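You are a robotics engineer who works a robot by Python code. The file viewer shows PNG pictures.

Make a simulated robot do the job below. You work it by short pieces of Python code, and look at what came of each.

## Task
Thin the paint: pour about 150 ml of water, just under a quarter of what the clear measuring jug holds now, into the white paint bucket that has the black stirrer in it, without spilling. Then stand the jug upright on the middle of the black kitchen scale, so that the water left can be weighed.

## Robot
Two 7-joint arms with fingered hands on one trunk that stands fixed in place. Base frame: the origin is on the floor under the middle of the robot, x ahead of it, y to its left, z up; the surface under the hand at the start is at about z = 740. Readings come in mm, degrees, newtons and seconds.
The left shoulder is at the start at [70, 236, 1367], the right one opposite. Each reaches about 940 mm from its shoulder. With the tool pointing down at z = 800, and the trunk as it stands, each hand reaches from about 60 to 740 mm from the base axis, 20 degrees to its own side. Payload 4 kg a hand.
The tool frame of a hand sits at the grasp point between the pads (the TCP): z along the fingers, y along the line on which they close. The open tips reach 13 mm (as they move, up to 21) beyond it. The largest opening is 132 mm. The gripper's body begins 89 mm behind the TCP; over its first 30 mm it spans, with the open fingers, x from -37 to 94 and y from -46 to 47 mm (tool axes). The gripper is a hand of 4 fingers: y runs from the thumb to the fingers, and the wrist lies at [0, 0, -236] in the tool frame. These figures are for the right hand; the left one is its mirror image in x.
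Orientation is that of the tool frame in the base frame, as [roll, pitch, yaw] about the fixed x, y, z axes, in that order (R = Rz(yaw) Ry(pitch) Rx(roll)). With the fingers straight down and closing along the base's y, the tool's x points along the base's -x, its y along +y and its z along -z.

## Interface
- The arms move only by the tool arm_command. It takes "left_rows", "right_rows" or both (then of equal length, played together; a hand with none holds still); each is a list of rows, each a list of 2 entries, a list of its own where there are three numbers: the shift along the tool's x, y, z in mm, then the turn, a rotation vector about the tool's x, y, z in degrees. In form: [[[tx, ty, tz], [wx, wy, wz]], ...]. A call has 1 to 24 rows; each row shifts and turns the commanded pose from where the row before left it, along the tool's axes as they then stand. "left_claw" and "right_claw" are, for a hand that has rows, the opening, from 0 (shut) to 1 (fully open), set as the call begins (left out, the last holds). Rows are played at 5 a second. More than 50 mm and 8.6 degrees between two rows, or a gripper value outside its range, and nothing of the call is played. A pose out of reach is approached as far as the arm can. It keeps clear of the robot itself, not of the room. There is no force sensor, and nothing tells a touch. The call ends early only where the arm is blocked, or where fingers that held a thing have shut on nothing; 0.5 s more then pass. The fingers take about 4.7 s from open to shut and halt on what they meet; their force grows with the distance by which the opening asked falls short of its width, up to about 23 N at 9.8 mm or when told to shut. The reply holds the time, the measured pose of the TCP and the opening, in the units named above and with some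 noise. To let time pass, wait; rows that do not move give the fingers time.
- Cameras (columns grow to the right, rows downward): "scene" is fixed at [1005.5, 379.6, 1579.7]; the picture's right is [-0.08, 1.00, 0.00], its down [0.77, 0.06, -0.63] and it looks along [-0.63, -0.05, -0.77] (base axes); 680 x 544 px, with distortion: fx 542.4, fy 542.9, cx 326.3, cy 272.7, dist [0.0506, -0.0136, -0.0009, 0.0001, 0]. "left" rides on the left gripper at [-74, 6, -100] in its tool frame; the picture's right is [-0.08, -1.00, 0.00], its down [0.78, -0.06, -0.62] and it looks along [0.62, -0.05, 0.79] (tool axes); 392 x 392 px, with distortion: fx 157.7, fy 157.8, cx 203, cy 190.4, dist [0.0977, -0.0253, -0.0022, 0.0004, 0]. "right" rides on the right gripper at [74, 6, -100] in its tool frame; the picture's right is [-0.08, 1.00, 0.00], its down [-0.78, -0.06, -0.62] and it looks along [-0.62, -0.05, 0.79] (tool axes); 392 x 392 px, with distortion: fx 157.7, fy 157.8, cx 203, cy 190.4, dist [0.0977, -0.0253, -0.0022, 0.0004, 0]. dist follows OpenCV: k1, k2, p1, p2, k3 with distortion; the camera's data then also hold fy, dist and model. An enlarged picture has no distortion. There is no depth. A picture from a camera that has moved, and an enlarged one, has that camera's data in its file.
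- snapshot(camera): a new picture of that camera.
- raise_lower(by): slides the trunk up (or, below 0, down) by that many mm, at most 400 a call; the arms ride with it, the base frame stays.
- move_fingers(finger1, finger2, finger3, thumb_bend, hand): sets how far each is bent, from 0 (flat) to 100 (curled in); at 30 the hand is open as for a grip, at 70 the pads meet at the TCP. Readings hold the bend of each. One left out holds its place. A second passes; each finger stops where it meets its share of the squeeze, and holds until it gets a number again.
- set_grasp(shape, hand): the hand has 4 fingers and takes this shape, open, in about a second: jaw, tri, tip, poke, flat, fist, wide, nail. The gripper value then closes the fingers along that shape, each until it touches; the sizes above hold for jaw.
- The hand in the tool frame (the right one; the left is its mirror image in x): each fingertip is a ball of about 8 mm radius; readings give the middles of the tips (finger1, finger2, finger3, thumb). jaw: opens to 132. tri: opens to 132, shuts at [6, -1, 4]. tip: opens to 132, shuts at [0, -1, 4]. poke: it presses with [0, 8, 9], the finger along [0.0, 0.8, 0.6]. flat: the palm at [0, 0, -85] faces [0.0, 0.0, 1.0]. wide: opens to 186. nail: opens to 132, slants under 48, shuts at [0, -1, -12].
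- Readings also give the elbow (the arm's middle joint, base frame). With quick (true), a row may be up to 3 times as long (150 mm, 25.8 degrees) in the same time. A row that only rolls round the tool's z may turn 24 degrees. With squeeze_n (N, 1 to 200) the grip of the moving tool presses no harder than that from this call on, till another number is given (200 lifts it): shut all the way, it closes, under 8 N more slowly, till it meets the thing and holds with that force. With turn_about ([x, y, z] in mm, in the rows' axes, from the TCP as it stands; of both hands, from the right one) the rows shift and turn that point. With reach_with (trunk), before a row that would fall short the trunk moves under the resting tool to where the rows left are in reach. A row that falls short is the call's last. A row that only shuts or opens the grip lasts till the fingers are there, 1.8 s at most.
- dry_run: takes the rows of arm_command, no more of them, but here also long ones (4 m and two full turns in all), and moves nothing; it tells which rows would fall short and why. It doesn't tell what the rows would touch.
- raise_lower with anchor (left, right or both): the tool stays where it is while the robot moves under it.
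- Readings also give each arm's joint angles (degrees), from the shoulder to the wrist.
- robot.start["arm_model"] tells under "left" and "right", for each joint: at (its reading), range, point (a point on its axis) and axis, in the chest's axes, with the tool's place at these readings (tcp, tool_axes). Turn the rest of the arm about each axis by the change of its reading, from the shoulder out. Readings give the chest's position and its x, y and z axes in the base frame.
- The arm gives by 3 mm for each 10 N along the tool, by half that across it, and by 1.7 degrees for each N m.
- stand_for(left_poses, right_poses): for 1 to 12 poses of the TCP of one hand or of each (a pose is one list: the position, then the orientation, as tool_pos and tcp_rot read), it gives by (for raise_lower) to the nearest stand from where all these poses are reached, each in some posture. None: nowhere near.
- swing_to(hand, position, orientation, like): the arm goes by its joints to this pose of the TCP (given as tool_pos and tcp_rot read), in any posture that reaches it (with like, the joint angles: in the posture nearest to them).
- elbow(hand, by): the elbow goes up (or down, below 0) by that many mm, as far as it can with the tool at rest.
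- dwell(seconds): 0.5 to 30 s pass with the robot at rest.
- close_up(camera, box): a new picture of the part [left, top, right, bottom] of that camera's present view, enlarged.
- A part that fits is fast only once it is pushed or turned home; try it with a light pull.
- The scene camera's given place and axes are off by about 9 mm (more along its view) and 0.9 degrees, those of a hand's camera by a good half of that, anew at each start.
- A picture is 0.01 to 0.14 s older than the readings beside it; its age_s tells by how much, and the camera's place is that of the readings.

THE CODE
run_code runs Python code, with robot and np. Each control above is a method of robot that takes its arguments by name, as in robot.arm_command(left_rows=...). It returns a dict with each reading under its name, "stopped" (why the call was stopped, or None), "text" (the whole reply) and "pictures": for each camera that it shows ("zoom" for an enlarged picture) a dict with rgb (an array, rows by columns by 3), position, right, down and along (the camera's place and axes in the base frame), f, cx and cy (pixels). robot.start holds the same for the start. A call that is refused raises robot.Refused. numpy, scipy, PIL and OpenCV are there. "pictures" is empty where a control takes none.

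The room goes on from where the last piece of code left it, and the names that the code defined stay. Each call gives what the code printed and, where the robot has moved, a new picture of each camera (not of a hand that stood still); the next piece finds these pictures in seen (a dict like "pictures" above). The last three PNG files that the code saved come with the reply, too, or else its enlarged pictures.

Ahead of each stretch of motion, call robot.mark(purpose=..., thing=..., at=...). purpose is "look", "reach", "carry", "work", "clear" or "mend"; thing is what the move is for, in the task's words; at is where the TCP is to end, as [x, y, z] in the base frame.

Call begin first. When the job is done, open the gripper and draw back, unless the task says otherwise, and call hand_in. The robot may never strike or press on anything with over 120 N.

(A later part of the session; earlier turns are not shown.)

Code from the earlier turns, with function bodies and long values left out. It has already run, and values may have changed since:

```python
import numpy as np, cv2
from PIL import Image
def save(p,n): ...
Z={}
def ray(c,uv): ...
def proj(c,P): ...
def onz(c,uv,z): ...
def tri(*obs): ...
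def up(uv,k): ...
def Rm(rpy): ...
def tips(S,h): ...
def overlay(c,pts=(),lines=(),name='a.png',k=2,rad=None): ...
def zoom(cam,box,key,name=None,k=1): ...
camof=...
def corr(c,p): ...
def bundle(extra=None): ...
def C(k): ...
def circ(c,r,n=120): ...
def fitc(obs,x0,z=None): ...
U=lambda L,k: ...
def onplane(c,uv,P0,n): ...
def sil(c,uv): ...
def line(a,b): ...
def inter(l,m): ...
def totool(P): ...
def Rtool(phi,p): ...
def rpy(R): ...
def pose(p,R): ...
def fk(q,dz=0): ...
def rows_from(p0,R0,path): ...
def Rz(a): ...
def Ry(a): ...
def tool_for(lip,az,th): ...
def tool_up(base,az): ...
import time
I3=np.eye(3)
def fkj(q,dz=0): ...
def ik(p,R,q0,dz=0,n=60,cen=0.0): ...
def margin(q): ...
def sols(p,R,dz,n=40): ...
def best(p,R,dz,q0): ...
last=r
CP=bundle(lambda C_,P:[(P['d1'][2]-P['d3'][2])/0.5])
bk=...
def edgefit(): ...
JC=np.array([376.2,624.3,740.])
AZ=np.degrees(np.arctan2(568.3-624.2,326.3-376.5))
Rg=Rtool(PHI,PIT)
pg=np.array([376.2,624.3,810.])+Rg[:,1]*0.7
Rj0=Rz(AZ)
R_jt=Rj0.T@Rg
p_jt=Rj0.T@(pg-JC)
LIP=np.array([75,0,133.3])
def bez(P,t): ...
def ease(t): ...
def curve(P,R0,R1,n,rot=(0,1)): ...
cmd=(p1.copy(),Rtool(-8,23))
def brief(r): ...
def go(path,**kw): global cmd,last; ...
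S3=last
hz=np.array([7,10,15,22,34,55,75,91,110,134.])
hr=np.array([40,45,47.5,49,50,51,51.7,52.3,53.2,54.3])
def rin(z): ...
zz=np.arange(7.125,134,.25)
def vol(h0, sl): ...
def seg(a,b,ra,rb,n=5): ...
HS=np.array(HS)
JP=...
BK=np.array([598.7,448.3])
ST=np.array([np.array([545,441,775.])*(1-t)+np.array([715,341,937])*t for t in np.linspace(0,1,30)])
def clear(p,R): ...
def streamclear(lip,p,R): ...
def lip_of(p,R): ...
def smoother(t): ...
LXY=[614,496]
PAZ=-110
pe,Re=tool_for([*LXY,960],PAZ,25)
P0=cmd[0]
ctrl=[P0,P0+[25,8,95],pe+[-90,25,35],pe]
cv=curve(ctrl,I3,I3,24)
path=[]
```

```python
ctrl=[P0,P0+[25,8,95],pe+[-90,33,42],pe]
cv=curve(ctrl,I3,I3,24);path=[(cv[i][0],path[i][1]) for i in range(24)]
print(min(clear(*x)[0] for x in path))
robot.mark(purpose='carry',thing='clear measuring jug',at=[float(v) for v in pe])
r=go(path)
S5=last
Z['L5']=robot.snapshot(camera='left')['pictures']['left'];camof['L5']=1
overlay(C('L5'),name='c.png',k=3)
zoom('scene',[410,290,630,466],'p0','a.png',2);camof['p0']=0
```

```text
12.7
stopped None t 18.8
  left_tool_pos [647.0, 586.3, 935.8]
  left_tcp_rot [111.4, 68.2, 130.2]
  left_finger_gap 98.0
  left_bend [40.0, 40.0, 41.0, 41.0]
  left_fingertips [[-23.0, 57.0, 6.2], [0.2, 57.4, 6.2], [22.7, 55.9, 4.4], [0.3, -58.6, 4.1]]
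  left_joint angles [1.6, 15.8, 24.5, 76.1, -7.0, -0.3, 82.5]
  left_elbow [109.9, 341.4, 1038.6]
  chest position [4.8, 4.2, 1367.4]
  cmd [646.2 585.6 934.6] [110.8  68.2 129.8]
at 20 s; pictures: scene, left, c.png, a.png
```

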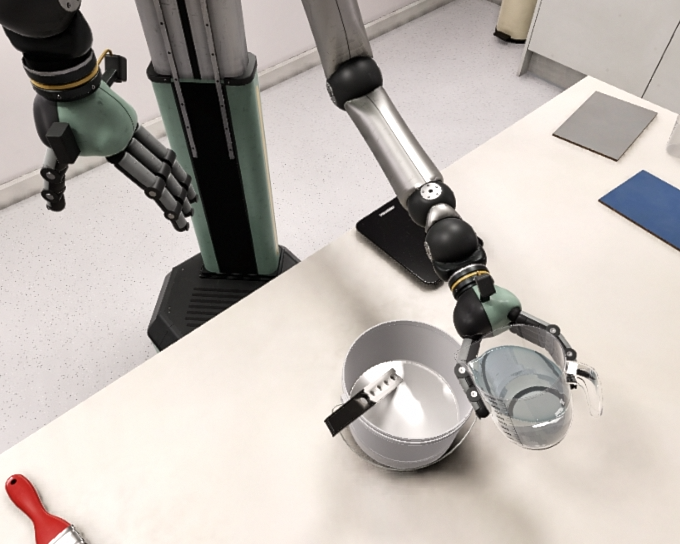

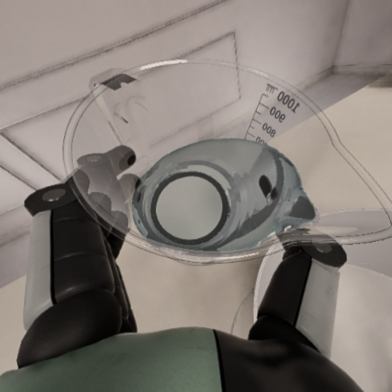

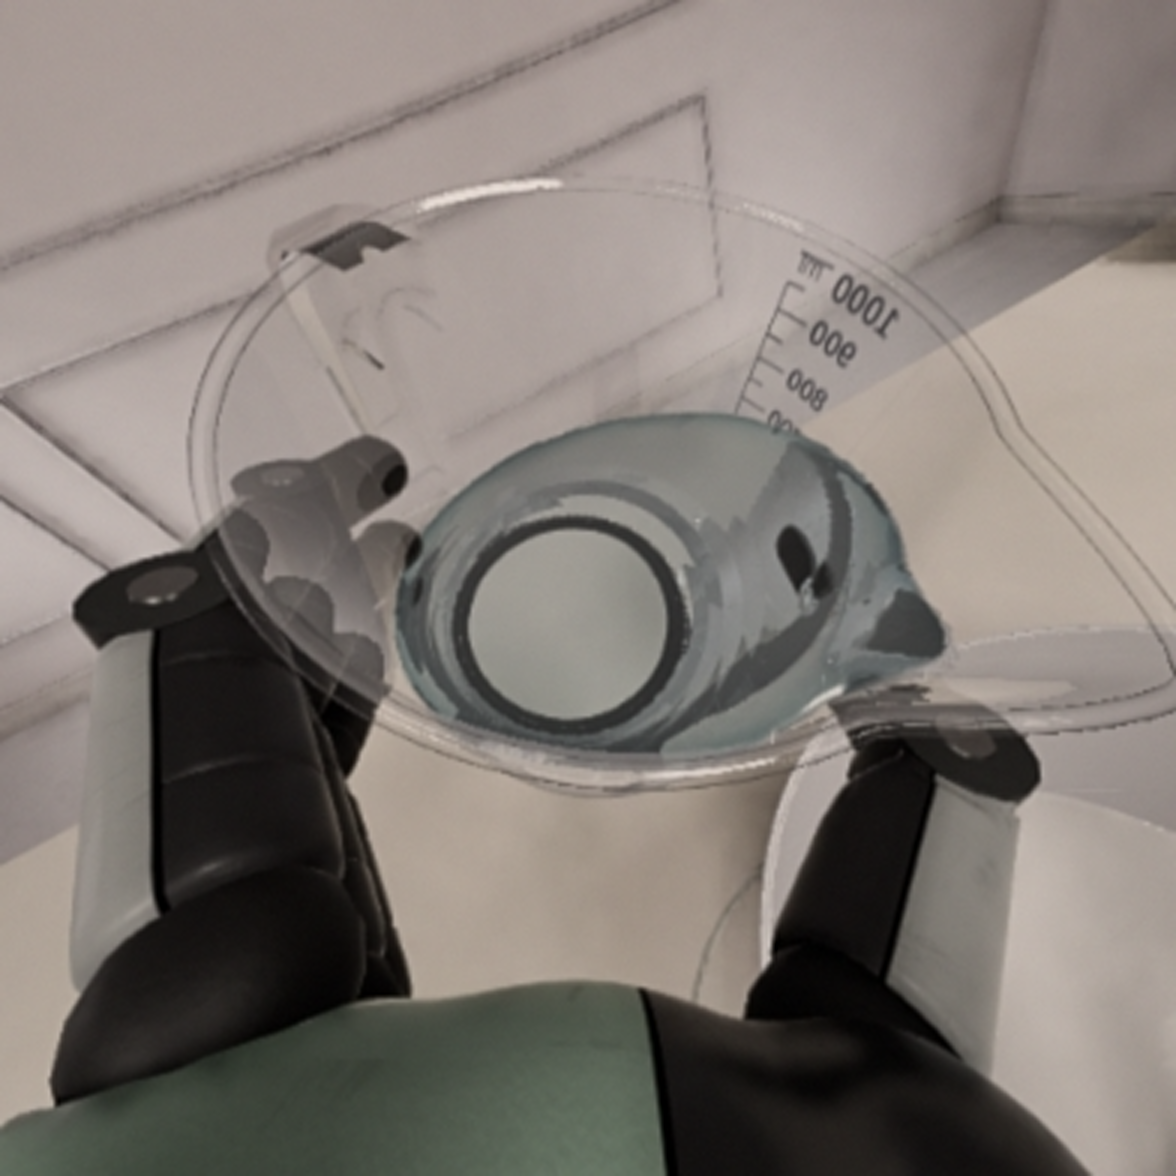

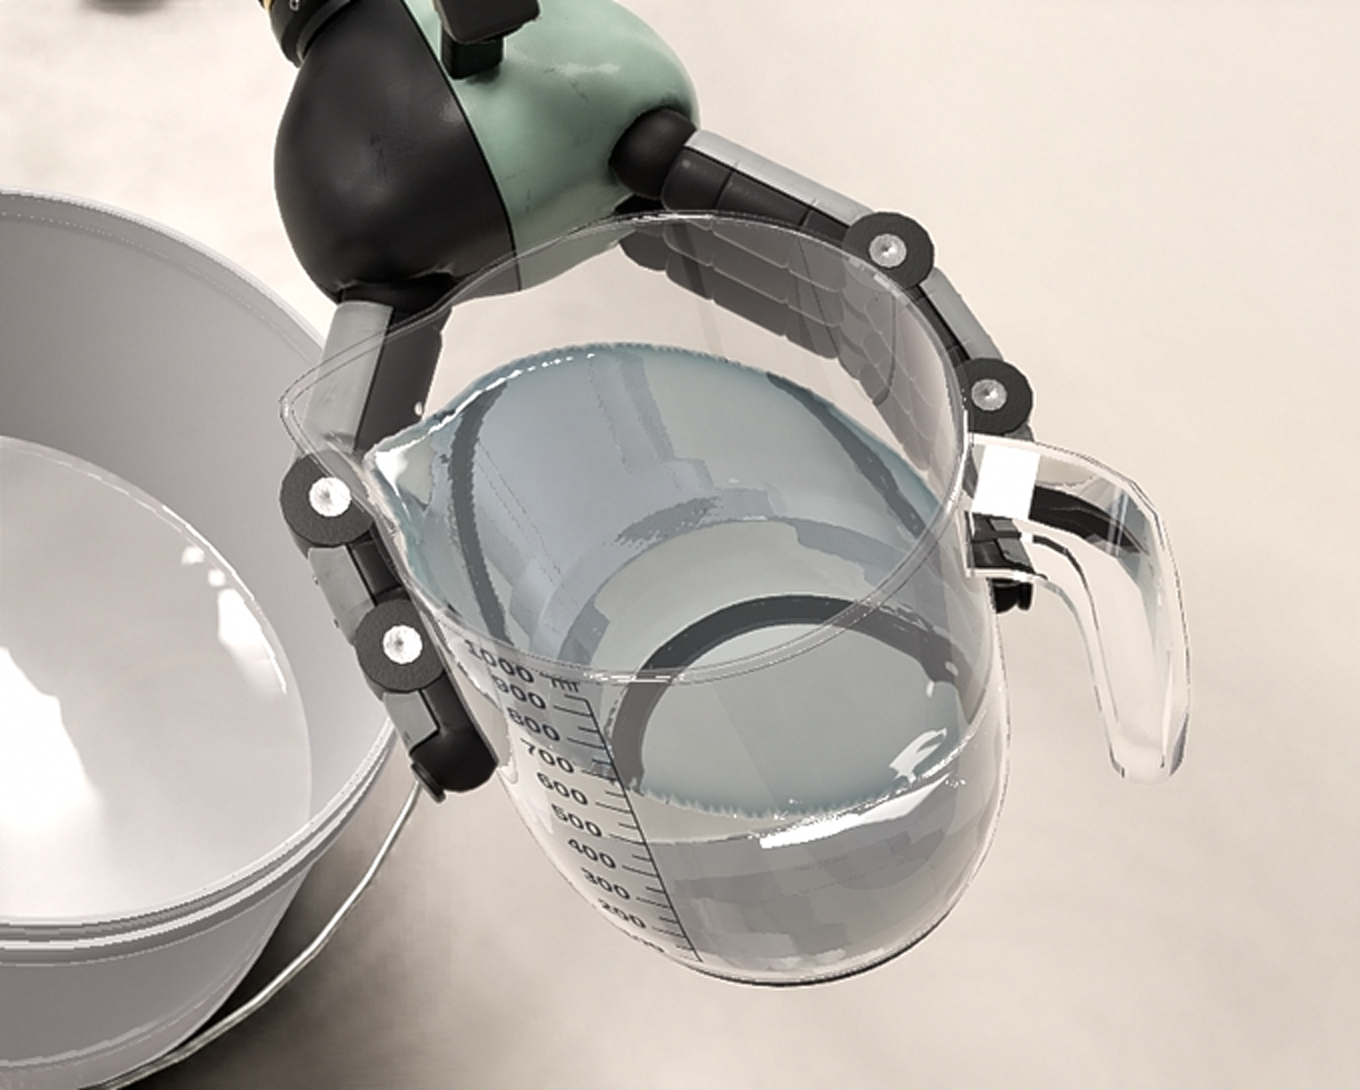

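```python
def meas(r): return np.array(r['left_tool_pos']),Rm(r['left_tcp_rot'])
pm,Rmm=meas(S3);R_jm=Rj0.T@Rmm;p_jm=Rj0.T@(pm-JC)
def jugpose(r):
    p,R=meas(r);dy=np.mean(np.array(r['left_fingertips'])[[1,3],1])-np.mean(np.array(S3['left_fingertips'])[[1,3],1])
    Rj=R@R_jm.T;return p+R[:,1]*dy-Rj@p_jm,Rj
def wallhit(c,uv,pj,Rj,far=True):
    o,d=ray(c,uv);o=Rj.T@(o-pj);d=Rj.T@d;r_=52
    for i in range(6):
        a=d[:2]@d[:2];b=o[:2]@d[:2];cc=o[:2]@o[:2]-r_**2;t=(-b+(1 if far else -1)*np.sqrt(max(b*b-a*cc,0)))/a;P=o+t*d;r_=rin(P[2])
    return P
def est(r,obs):
    pj,Rj=jugpose(r);n=Rj[2];sl=np.hypot(n[0],n[1])/n[2];print('tilt',round(np.degrees(np.arctan(sl)),2),'lip',pj+Rj@LIP)
    for c,pts,far in obs:
        v=np.array([vol((wallhit(c,uv,pj,Rj,far)@n)/n[2],sl) for uv in pts]);print(v,round(v.mean(),1))
def waterline(r,V):
    pj,Rj=jugpose(r);n=Rj[2];sl=np.hypot(n[0],n[1])/n[2];hs=np.arange(40,110,.5);h=np.interp(V,[vol(x,sl) for x in hs],hs)
    a=np.linspace(0,2*np.pi,150);z=np.full(150,h)
    for i in range(5): x,y=rin(z)*np.cos(a),rin(z)*np.sin(a);z=h-(n[0]*x+n[1]*y)/n[2]
    return pj+np.stack([x,y,z],1)@Rj.T
def rimline(r):
    pj,Rj=jugpose(r);return pj+circ([0,0,133.2],55.9)@Rj.T
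est(S5,[(C('L5'),U([(398,600),(430,525),(500,462),(600,422),(690,412),(780,428),(850,470),(895,525)],3),True),(C('p0'),U([(520,358),(620,342),(720,355),(820,400),(900,462)],2),True),(C('p0'),U([(660,800),(760,817),(860,805)],2),False)])
print(tri((C('p0'),up((287,408),2)),(C('L5'),up((1180,678),3))))
overlay(C('L5'),lines=[rimline(S5),waterline(S5,662),waterline(S5,512),circ(bk,bk[3])],name='c.png',k=3)
overlay(C('p0'),lines=[rimline(S5),waterline(S5,662),waterline(S5,512),np.array([[*LXY,960],[*LXY,775]])],name='a.png',k=2)
```

```text
tilt 24.95 lip [614.6 495.9 961.4]
[637.4 647.9 654.2 648.3 643.7 636.7 631.6 649.6] 643.7
[644.  643.6 648.  637.3 626.6] 639.9
[632.  637.4 640.8] 636.7
(array([615.3, 496.1, 958.7]), [1.0, 1.0])
at 20 s; pictures: c.png, a.png
```

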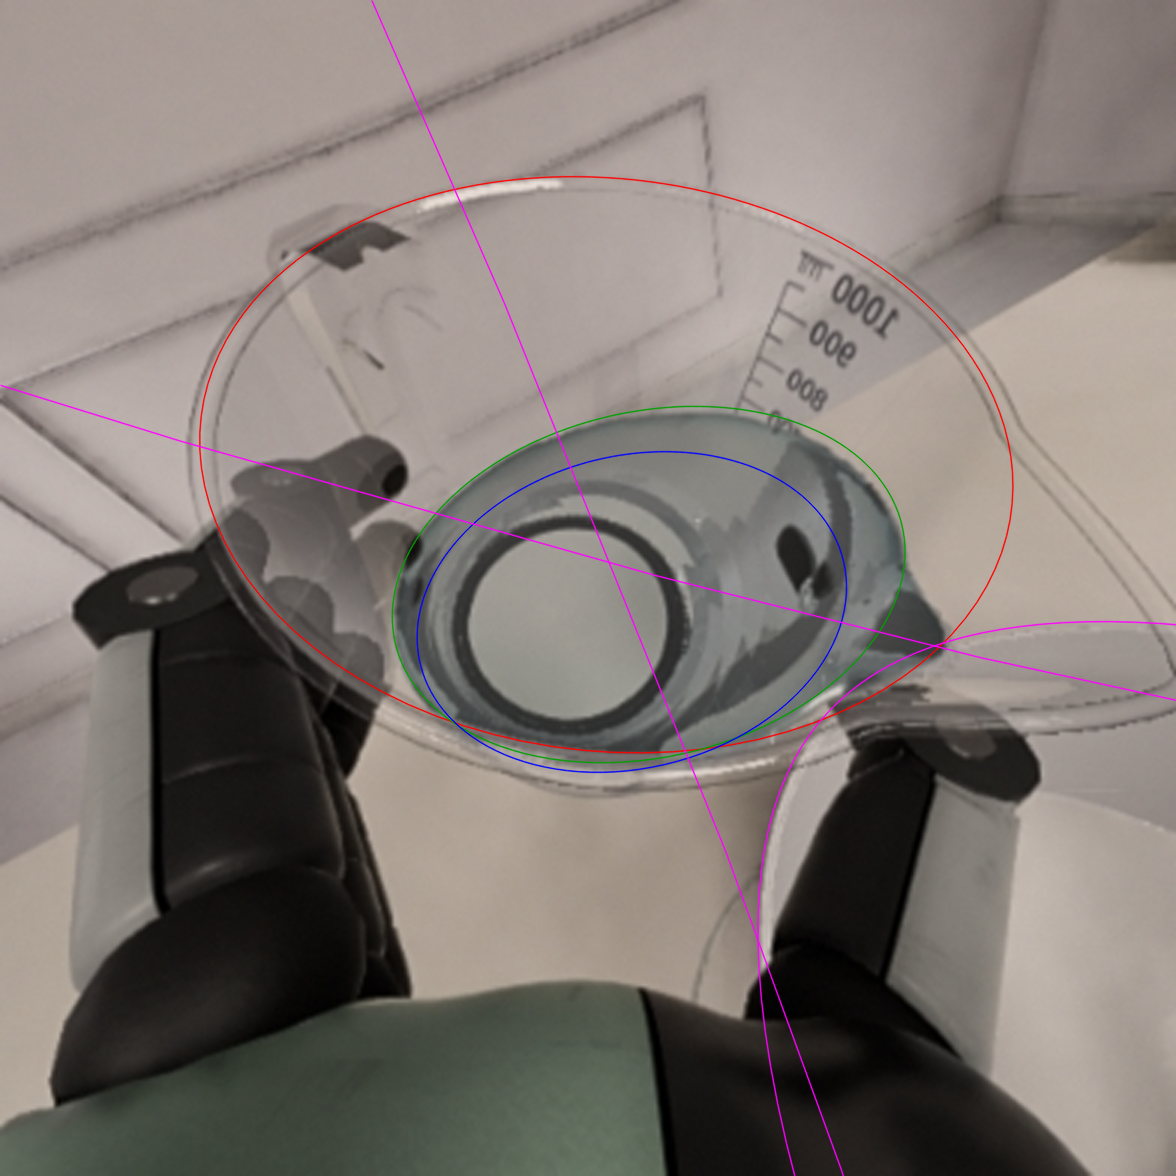

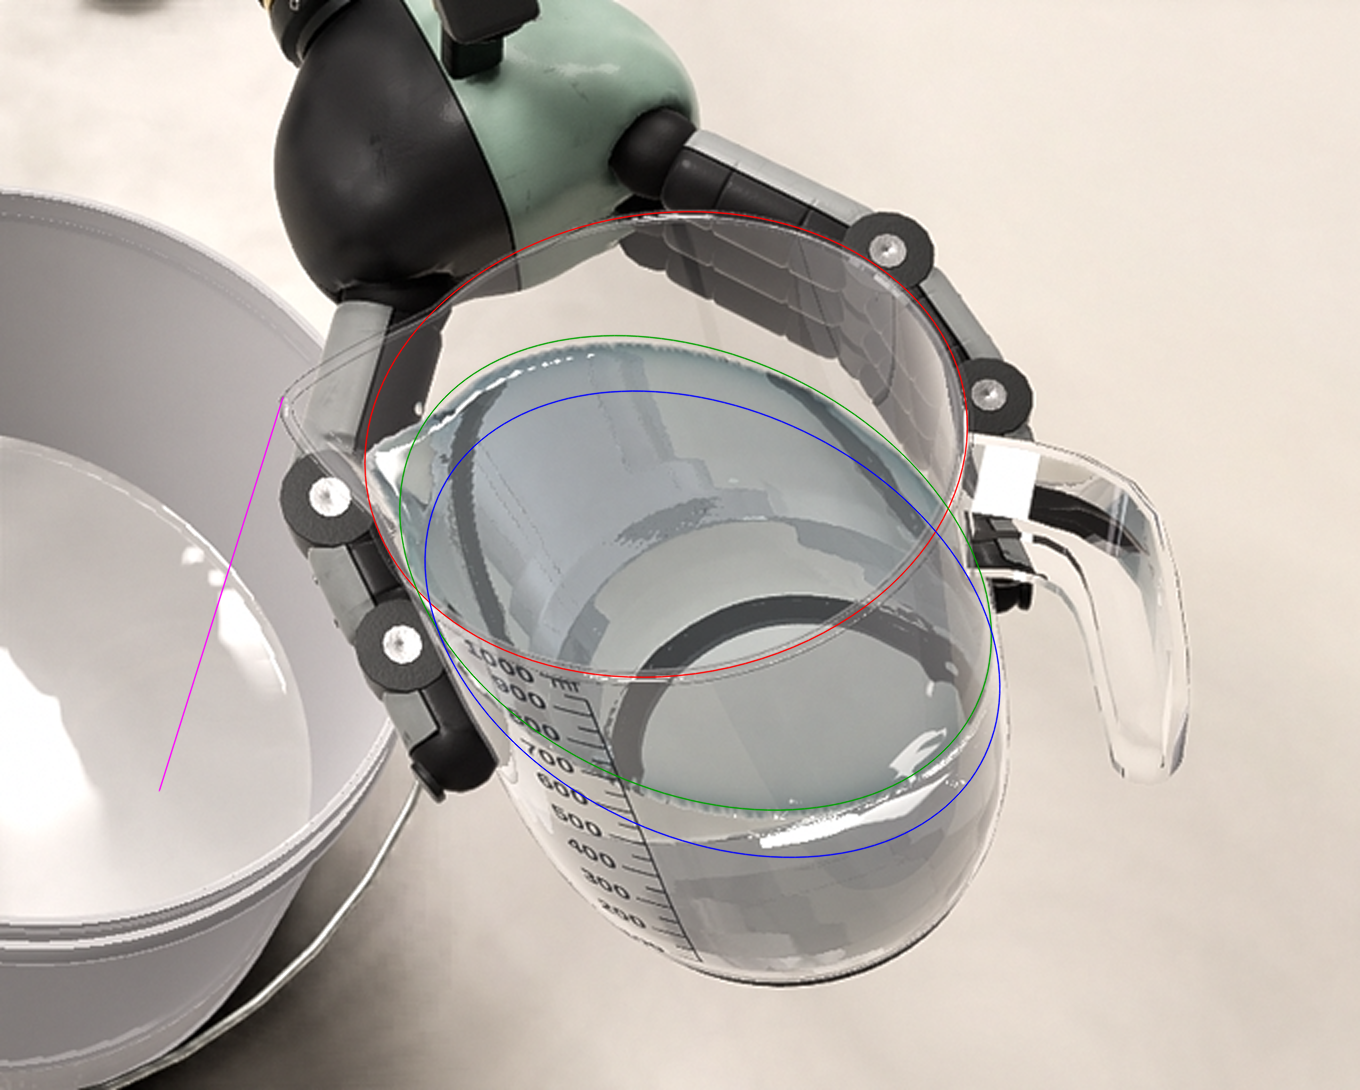

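```python
def lipz(th): return np.interp(th,[25,28,31,35,50],[960,951,946.5,945,944])
def pourpose(th): return tool_for([*LXY,lipz(th)],PAZ,th)
ths=[25.6,26.8,28.2,29.7,31.1,32.4,33.5,34.5,35.4,36.2,36.9,37.4,37.8,38]
path=[pourpose(t) for t in ths];print([clear(*x)[0] for x in path])
robot.mark(purpose='work',thing='pour water from the jug into the paint bucket',at=[float(v) for v in pourpose(40)[0]])
r=go(path);S6=last
Z['L6']=robot.snapshot(camera='left')['pictures']['left'];camof['L6']=1
zoom('scene',[380,290,620,482],'p1','a.png',2);camof['p1']=0
overlay(C('L6'),name='c.png',k=3)
```

```text
[np.float64(13.0), np.float64(13.2), np.float64(13.5), np.float64(14.7), np.float64(13.8), np.float64(13.7), np.float64(13.6), np.float64(13.5), np.float64(13.6), np.float64(13.8), np.float64(14.0), np.float64(14.1), np.float64(14.2), np.float64(14.2)]
stopped None t 22.9
  left_tool_pos [647.2, 588.8, 941.8]
  left_tcp_rot [89.0, 59.6, 109.8]
  left_finger_gap 97.7
  left_bend [40.0, 41.0, 41.0, 41.0]
  left_fingertips [[-23.0, 57.0, 6.2], [0.2, 57.4, 6.2], [22.7, 55.9, 4.4], [0.3, -58.6, 4.1]]
  left_joint angles [2.4, 16.5, 21.8, 70.4, -2.1, 12.4, 73.5]
  left_elbow [113.2, 344.2, 1038.5]
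  chest position [4.8, 4.1, 1367.4]
  cmd [647.3 588.7 941.4] [ 88.1  59.7 109.4]
at 23 s; pictures: scene, left, a.png, c.png
```

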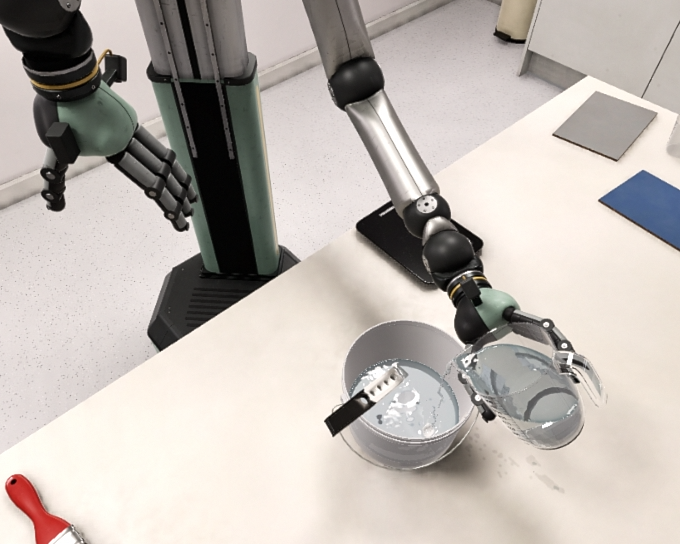

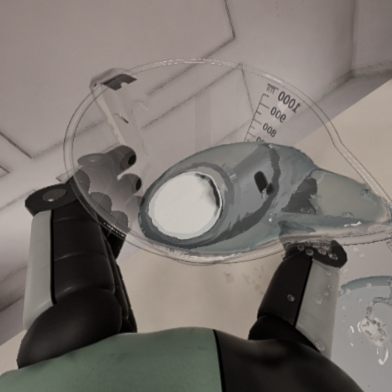

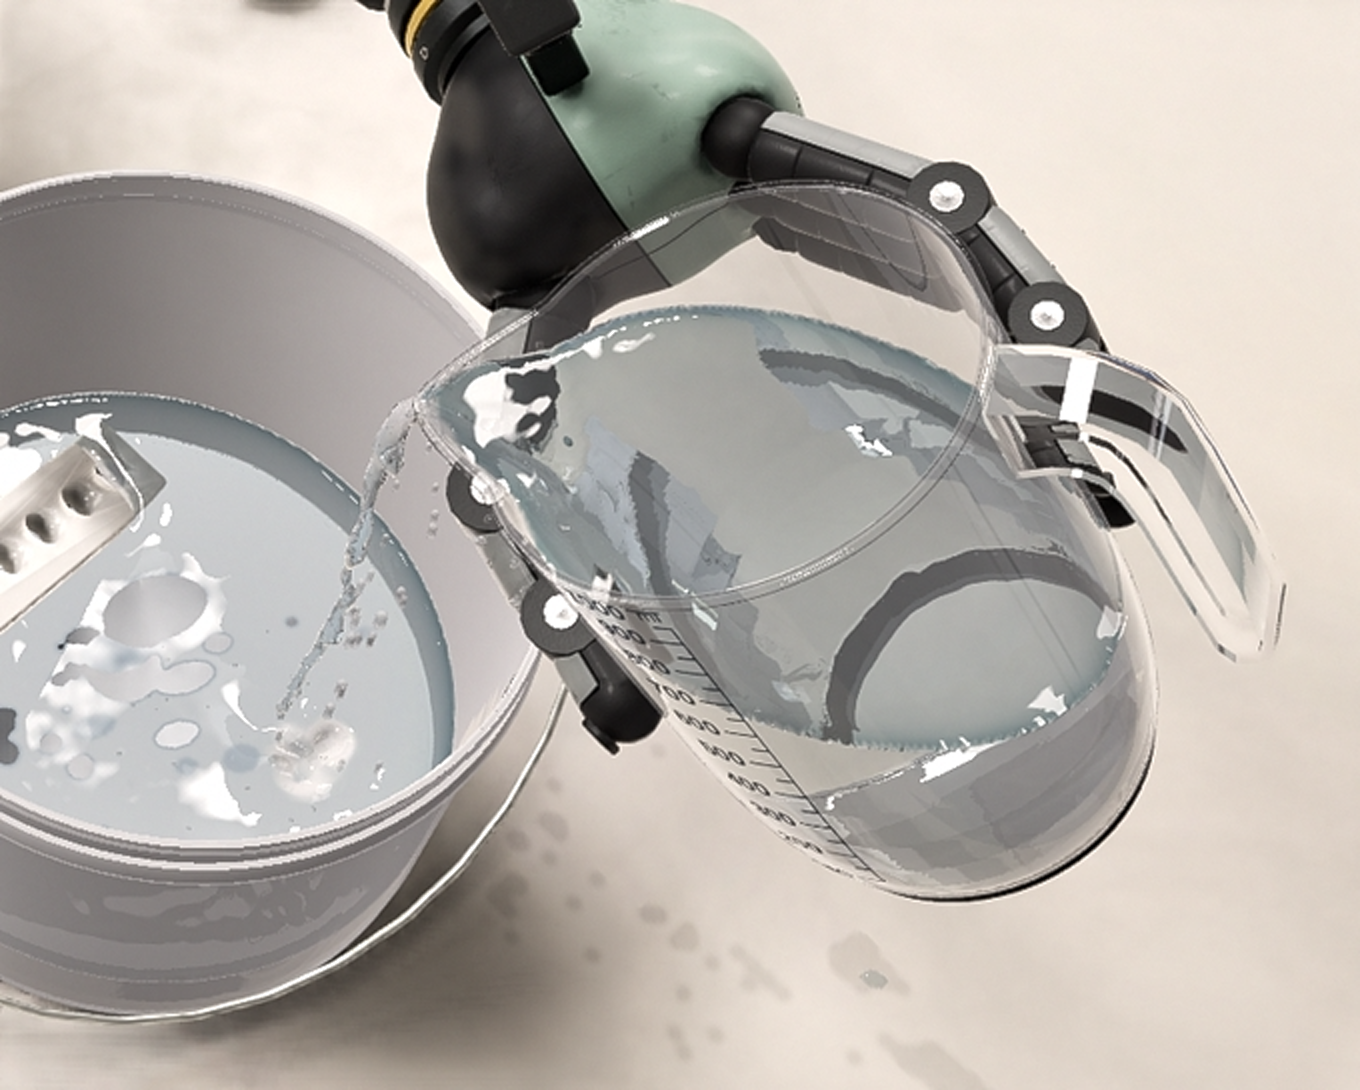

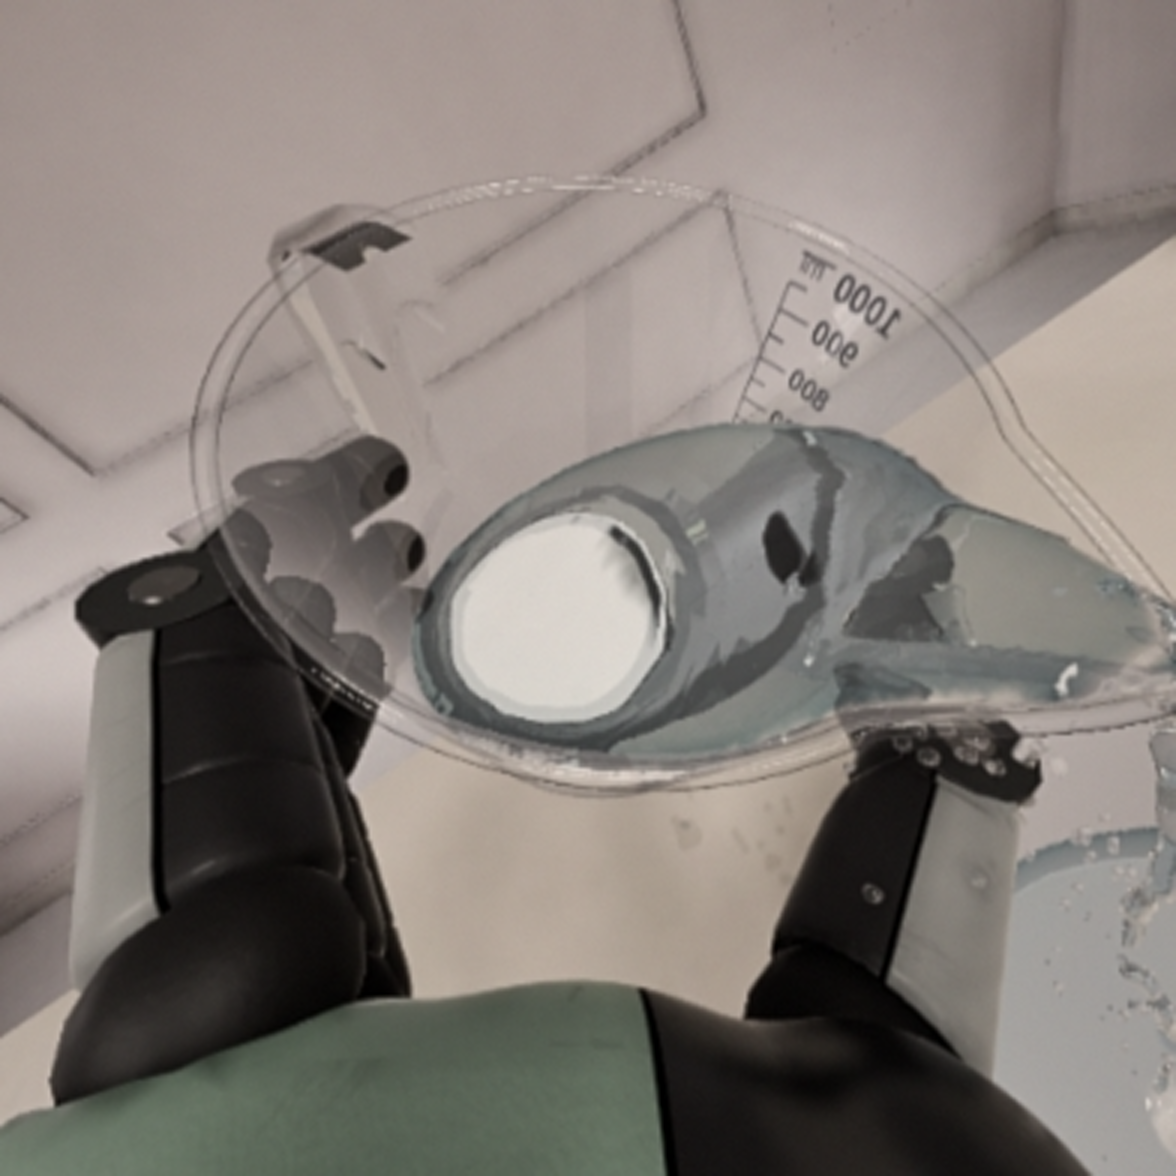

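```python
from scipy.ndimage import map_coordinates,gaussian_filter1d
Z['L7']=seen['left'];camof['L7']=1;Z['S7']=seen['scene'];camof['S7']=0
# hand camera in the jug's frame (fixed while held)
pj5,Rj5=jugpose(S5);c5=C('L5');CJ=dict(c5);CJ['position']=Rj5.T@(c5['position']-pj5)
for k in ('right','down','along'): CJ[k]=Rj5.T@c5[k]
MCJ=np.stack([CJ[k] for k in ('right','down','along')],1)
AZS=np.radians(np.arange(92,126,3));ZS=np.arange(25,105,.25)
UV=[proj(CJ,np.stack([rin(ZS)*np.cos(a),rin(ZS)*np.sin(a),ZS],1)) for a in AZS]
def level(pic,dbg=False):
    c=corr(pic,CP[1]);Rj=np.stack([c[k] for k in ('right','down','along')],1)@MCJ.T;n=Rj[2];sl=np.hypot(n[0],n[1])/n[2]
    im=pic['rgb'].astype(np.float32);red=im[...,0];chroma=im[...,0]-im[...,1];hs=[];pts=[]
    for a,uv in zip(AZS,UV):
        ch=gaussian_filter1d(map_coordinates(chroma,uv.T[::-1],order=1),4);rd=map_coordinates(red,uv.T[::-1],order=1)
        idx=np.where(ch<1.5)[0]
        if len(idx)==0: continue
        i0=idx.max();g=gaussian_filter1d(rd,3,order=1);a0,a1=max(i0-14,0),min(i0+15,len(ZS));i=a0+g[a0:a1].argmax()
        z=ZS[i];P=np.array([rin(z)*np.cos(a),rin(z)*np.sin(a),z]);hs.append(P@n/n[2]);pts.append(uv[i])
    if dbg: print([round(vol(h,sl)) for h in hs])
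    h=float(np.median(hs));return vol(h,sl),float(np.degrees(np.arctan(sl))),h,pts
for k in ('L4','L5','L6','L7'):
    t=time.time();o=level(Z[k],True);print(k,o[:3],time.time()-t,Z[k]['age_s'])
im=np.hstack([cv2.resize(Z[k]['rgb'][120:392,130:392],None,fx=3,fy=3,interpolation=cv2.INTER_CUBIC) for k in ('L7','L6')]).copy()
for p in o[3]: cv2.circle(im,tuple((((p-[130,120])+.5)*3).astype(int)),2,(255,0,0),-1)
Image.fromarray(im).save('a.png')
Image.fromarray(cv2.resize(Z['S7']['rgb'][310:544,330:640],None,fx=4,fy=4,interpolation=cv2.INTER_CUBIC)).save('b.png')
for p in [(520,830),(500,905),(650,913),(760,970),(860,960),(930,1065),(680,1020)]: print(onz(C('p1'),up(p,2),740))
print('lands',onz(C('p1'),up((310,760),2),777))
for xy in [(614,496),(609,482),(606,474)]:
    print(xy,[(th,z,clear(*tool_for([*xy,z],PAZ,th))[0]) for th,z in [(38,946),(42,944),(46,944),(32,960),(26,985),(20,1000)]])
```

```text
[654, 656, 656, 658, 658, 658, 658, 658, 658, 657, 657, 657]
L4 (np.float64(657.556121939053), 0.24710279865280807, 90.24175516712369) 0.009196043014526367 0.079
[647, 645, 645, 642, 642, 642, 644, 643, 644, 645, 648, 648]
L5 (np.float64(644.3769093945193), 24.949940790520984, 88.47005415962064) 0.0029058456420898438 0.067
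[617, 613, 612, 617, 615, 615, 615, 617, 618, 616, 621, 616]
L6 (np.float64(616.4130463900661), 37.809996770641526, 84.79469812765073) 0.002547740936279297 0.092
[606, 605, 604, 608, 615, 613, 613, 612, 618, 614, 619, 614]
L7 (np.float64(613.0527175100934), 37.80557578989722, 84.40228964005367) 0.002462625503540039 0.09
[624.6 556.3 740. ]
[646.5 548.8 740. ]
[646.  589.1 740. ]
[659.8 616.4 740. ]
[655.2 643.5 740. ]
[682.3 657.1 740. ]
[674.8 593.4 740. ]
lands [625.3 493.7 777. ]
(614, 496) [(38, 946, np.float64(15.4)), (42, 944, np.float64(14.3)), (46, 944, np.float64(14.9)), (32, 960, np.float64(25.0)), (26, 985, np.float64(28.1)), (20, 1000, np.float64(26.3))]
(609, 482) [(38, 946, np.float64(14.9)), (42, 944, np.float64(13.3)), (46, 944, np.float64(13.7)), (32, 960, np.float64(13.0)), (26, 985, np.float64(17.6)), (20, 1000, np.float64(15.7))]
(606, 474) [(38, 946, np.float64(8.6)), (42, 944, np.float64(13.2)), (46, 944, np.float64(13.5)), (32, 960, np.float64(6.3)), (26, 985, np.float64(14.4)), (20, 1000, np.float64(12.0))]
at 23 s; pictures: a.png, b.png
```

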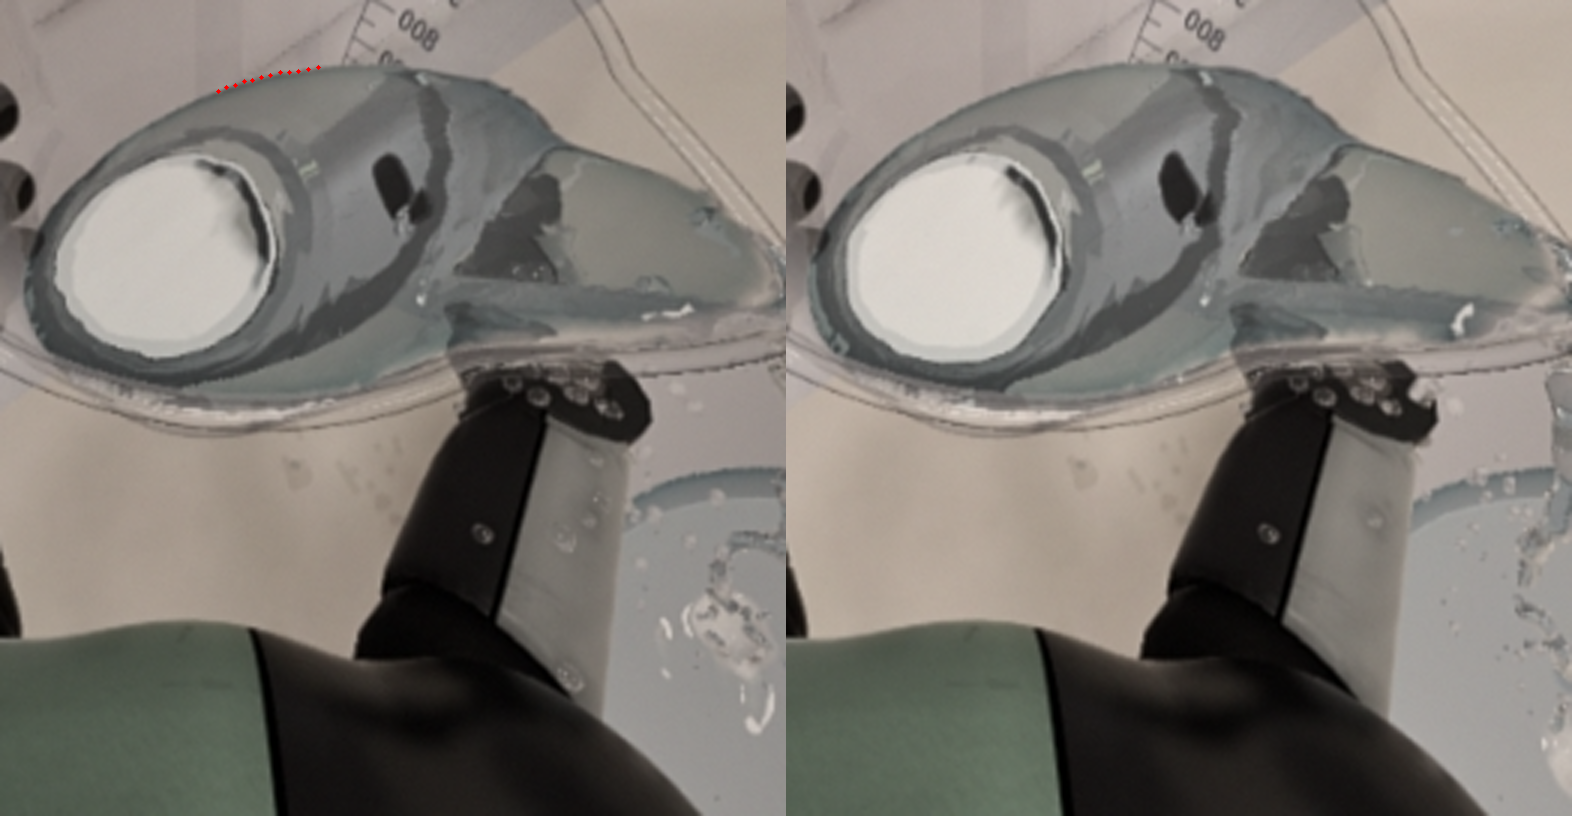

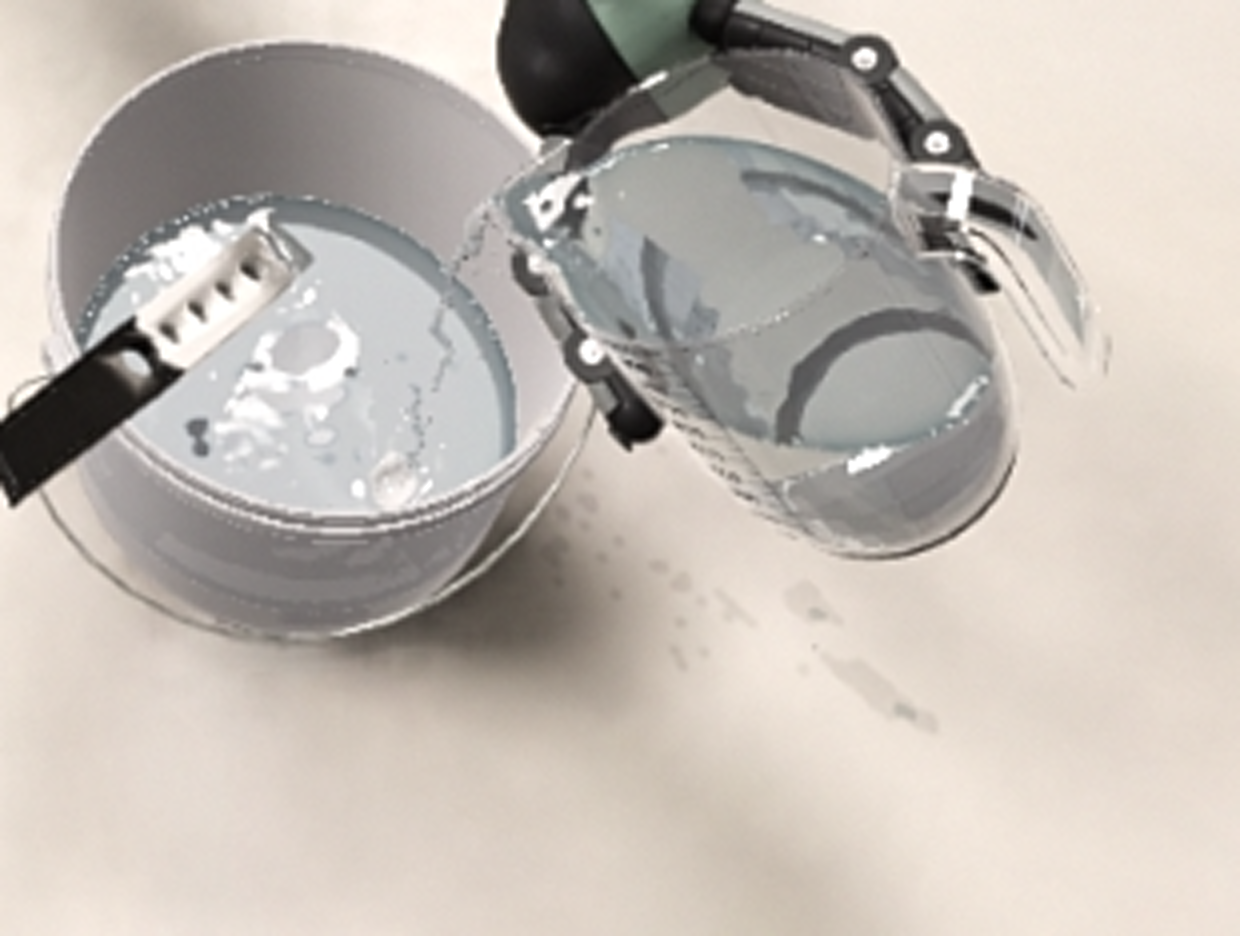

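```python
TH=np.arange(20,56,1.);VE=np.array([vol(134-73.5*np.tan(np.radians(t)),np.tan(np.radians(t))) for t in TH])-20
def sim(V,th0,ths,T,k,n,h0):
    tt=np.arange(0,T,.02);th=np.interp(tt-.25,np.arange(len(ths)+1)*.2,[th0]+list(ths))-.2;ve=np.interp(th,TH,VE);c=np.cos(np.radians(th));Q=0;Qm=0
    for a,b in zip(ve,c):
        Q=k*max((V-a)/8.5*b-h0,0)**n;V-=Q*.02;Qm=max(Q,Qm)
    return V,Q,Qm
from scipy.optimize import brentq
ramp=[40.5,42.2,43.2,44,44.8,45.4,46]
for n in (1.5,2.5):
  for h0 in (0,2,4,6):
    k=brentq(lambda k:sim(640,25,ths,3.3,k,n,h0)[0]-616,1e-3,50)
    for gap in (0.6,3.2):
        V1,Q1,_=sim(616,38,[38],gap,k,n,h0);V2,Q2,Qm=sim(V1,38,ramp,len(ramp)*.2+.45,k,n,h0);V3,_,_=sim(V2,46,[46,39.5,33,28,25],1.5,k,n,h0)
        print(n,h0,round(k,2),gap,np.array([V1,Q1,V2,Q2,Qm,V3]))
```

```text
1.5 0 0.73 0.6 [606.8  14.1 549.2  37.9  40.4 529.8]
1.5 0 0.73 3.2 [580.2   7.4 534.2  33.   35.  517.6]
1.5 2 1.19 0.6 [606.6  13.9 538.5  43.6  47.9 518. ]
1.5 2 1.19 3.2 [582.8   5.9 528.3  38.7  42.3 510.2]
1.5 4 2.27 0.6 [606.8  12.8 523.1  49.2  59.4 502.4]
1.5 4 2.27 3.2 [588.2   3.9 518.5  45.6  53.1 499.3]
1.5 6 6.1 0.6 [608.4   9.1 500.8  47.6  81.8 484.4]
1.5 6 6.1 3.2 [598.6   1.4 500.2  46.8  76.1 484.1]
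2.5 0 0.1 0.6 [606.8  13.3 525.5  47.9  58.3 505.1]
2.5 0 0.1 3.2 [584.5   5.6 519.8  43.3  50.5 501.3]
2.5 2 0.2 0.6 [607.1  12.4 513.4  48.8  67.5 494.4]
2.5 2 0.2 3.2 [588.2   4.4 510.9  46.   60.2 492.9]
2.5 4 0.55 0.6 [607.9  10.5 499.7  45.   84.6 484.1]
2.5 4 0.55 3.2 [593.9   2.9 499.2  44.2  74.7 483.8]
2.5 6 2.58 0.6 [610.1   6.7 487.   33.4 126.6 477.3]
2.5 6 2.58 3.2 [602.7   1.3 487.   33.4 119.2 477.3]
at 23 s; pictures: none, as the robot has not moved
```

```python
ramp=[40.5,42.3,43.6,44.7,45.5];fr=[.2,.5,.78,.94,1]
A_=np.array([614,496,lipz(38)]);B_=np.array([609,481,944.])
pin=[tool_for(A_+(B_-A_)*f,PAZ,t) for t,f in zip(ramp,fr)]
pback=[tool_for(l,PAZ,t) for l,t in [([609,481,948],39.5),([609,481.5,959],33),([609.5,483,971],28),([610,485,978],25.5),([610,485.5,979],25)]]
assert min(clear(*x)[0] for x in pin+pback)>9
log=[]
def rd():
    r=robot.snapshot(camera='left');o=level(r['pictures']['left']);log.append((r.get('time_s'),round(o[0],1),round(o[1],1),r['pictures']['left']));return o[0]
V=rd()
try:
    if V>540:
        go(pin)
        for i in range(30):
            V=rd()
            if not V>508: break
finally:
    go(pback)
S8=last
V=rd()
print([l[:3] for l in log])
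zoom('scene',[380,320,660,544],'p2','a.png',2);camof['p2']=0
sel=[log[0],log[1],log[-2],log[-1]]
Image.fromarray(cv2.resize(np.vstack([np.hstack([s[3]['rgb'] for s in sel[:2]]),np.hstack([s[3]['rgb'] for s in sel[2:]])]),None,fx=1.7,fy=1.7,interpolation=cv2.INTER_CUBIC)).save('b.png')
```

```text
stopped None t 27.7
  left_tool_pos [642.6, 572.7, 954.2]
  left_tcp_rot [80.5, 53.5, 103.0]
  left_finger_gap 97.6
  left_bend [40.0, 41.0, 41.0, 41.0]
  left_fingertips [[-23.0, 57.0, 6.2], [0.2, 57.4, 6.2], [22.7, 55.9, 4.4], [0.3, -58.6, 4.1]]
  left_joint angles [1.3, 15.5, 20.1, 71.1, 1.0, 18.0, 68.2]
  left_elbow [105.8, 336.8, 1036.7]
  chest position [4.6, 4.0, 1367.4]
  cmd [642.2 573.3 953.5] [ 80.1  53.6 102.7]
stopped None t 29.9
  left_tool_pos [642.3, 574.3, 954.7]
  left_tcp_rot [111.6, 68.2, 130.6]
  left_finger_gap 97.6
  left_bend [40.0, 41.0, 41.0, 41.0]
  left_fingertips [[-23.0, 57.0, 6.2], [0.2, 57.4, 6.2], [22.7, 55.9, 4.4], [0.3, -58.6, 4.1]]
  left_joint angles [-0.4, 15.2, 24.3, 82.1, -6.4, -4.4, 83.4]
  left_elbow [96.6, 336.8, 1034.3]
  chest position [4.6, 3.9, 1366.9]
  cmd [642.2 575.1 953.6] [110.8  68.2 129.8]
[(None, np.float64(588.1), 37.8), (None, np.float64(533.4), 45.4), (None, np.float64(525.6), 45.4), (None, np.float64(528.3), 45.4), (None, np.float64(516.1), 45.4), (None, np.float64(518.3), 45.4), (None, np.float64(516.4), 45.4), (None, np.float64(502.8), 45.4), (None, np.float64(508.9), 24.8)]
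at 30 s; pictures: scene, left, a.png, b.png
```

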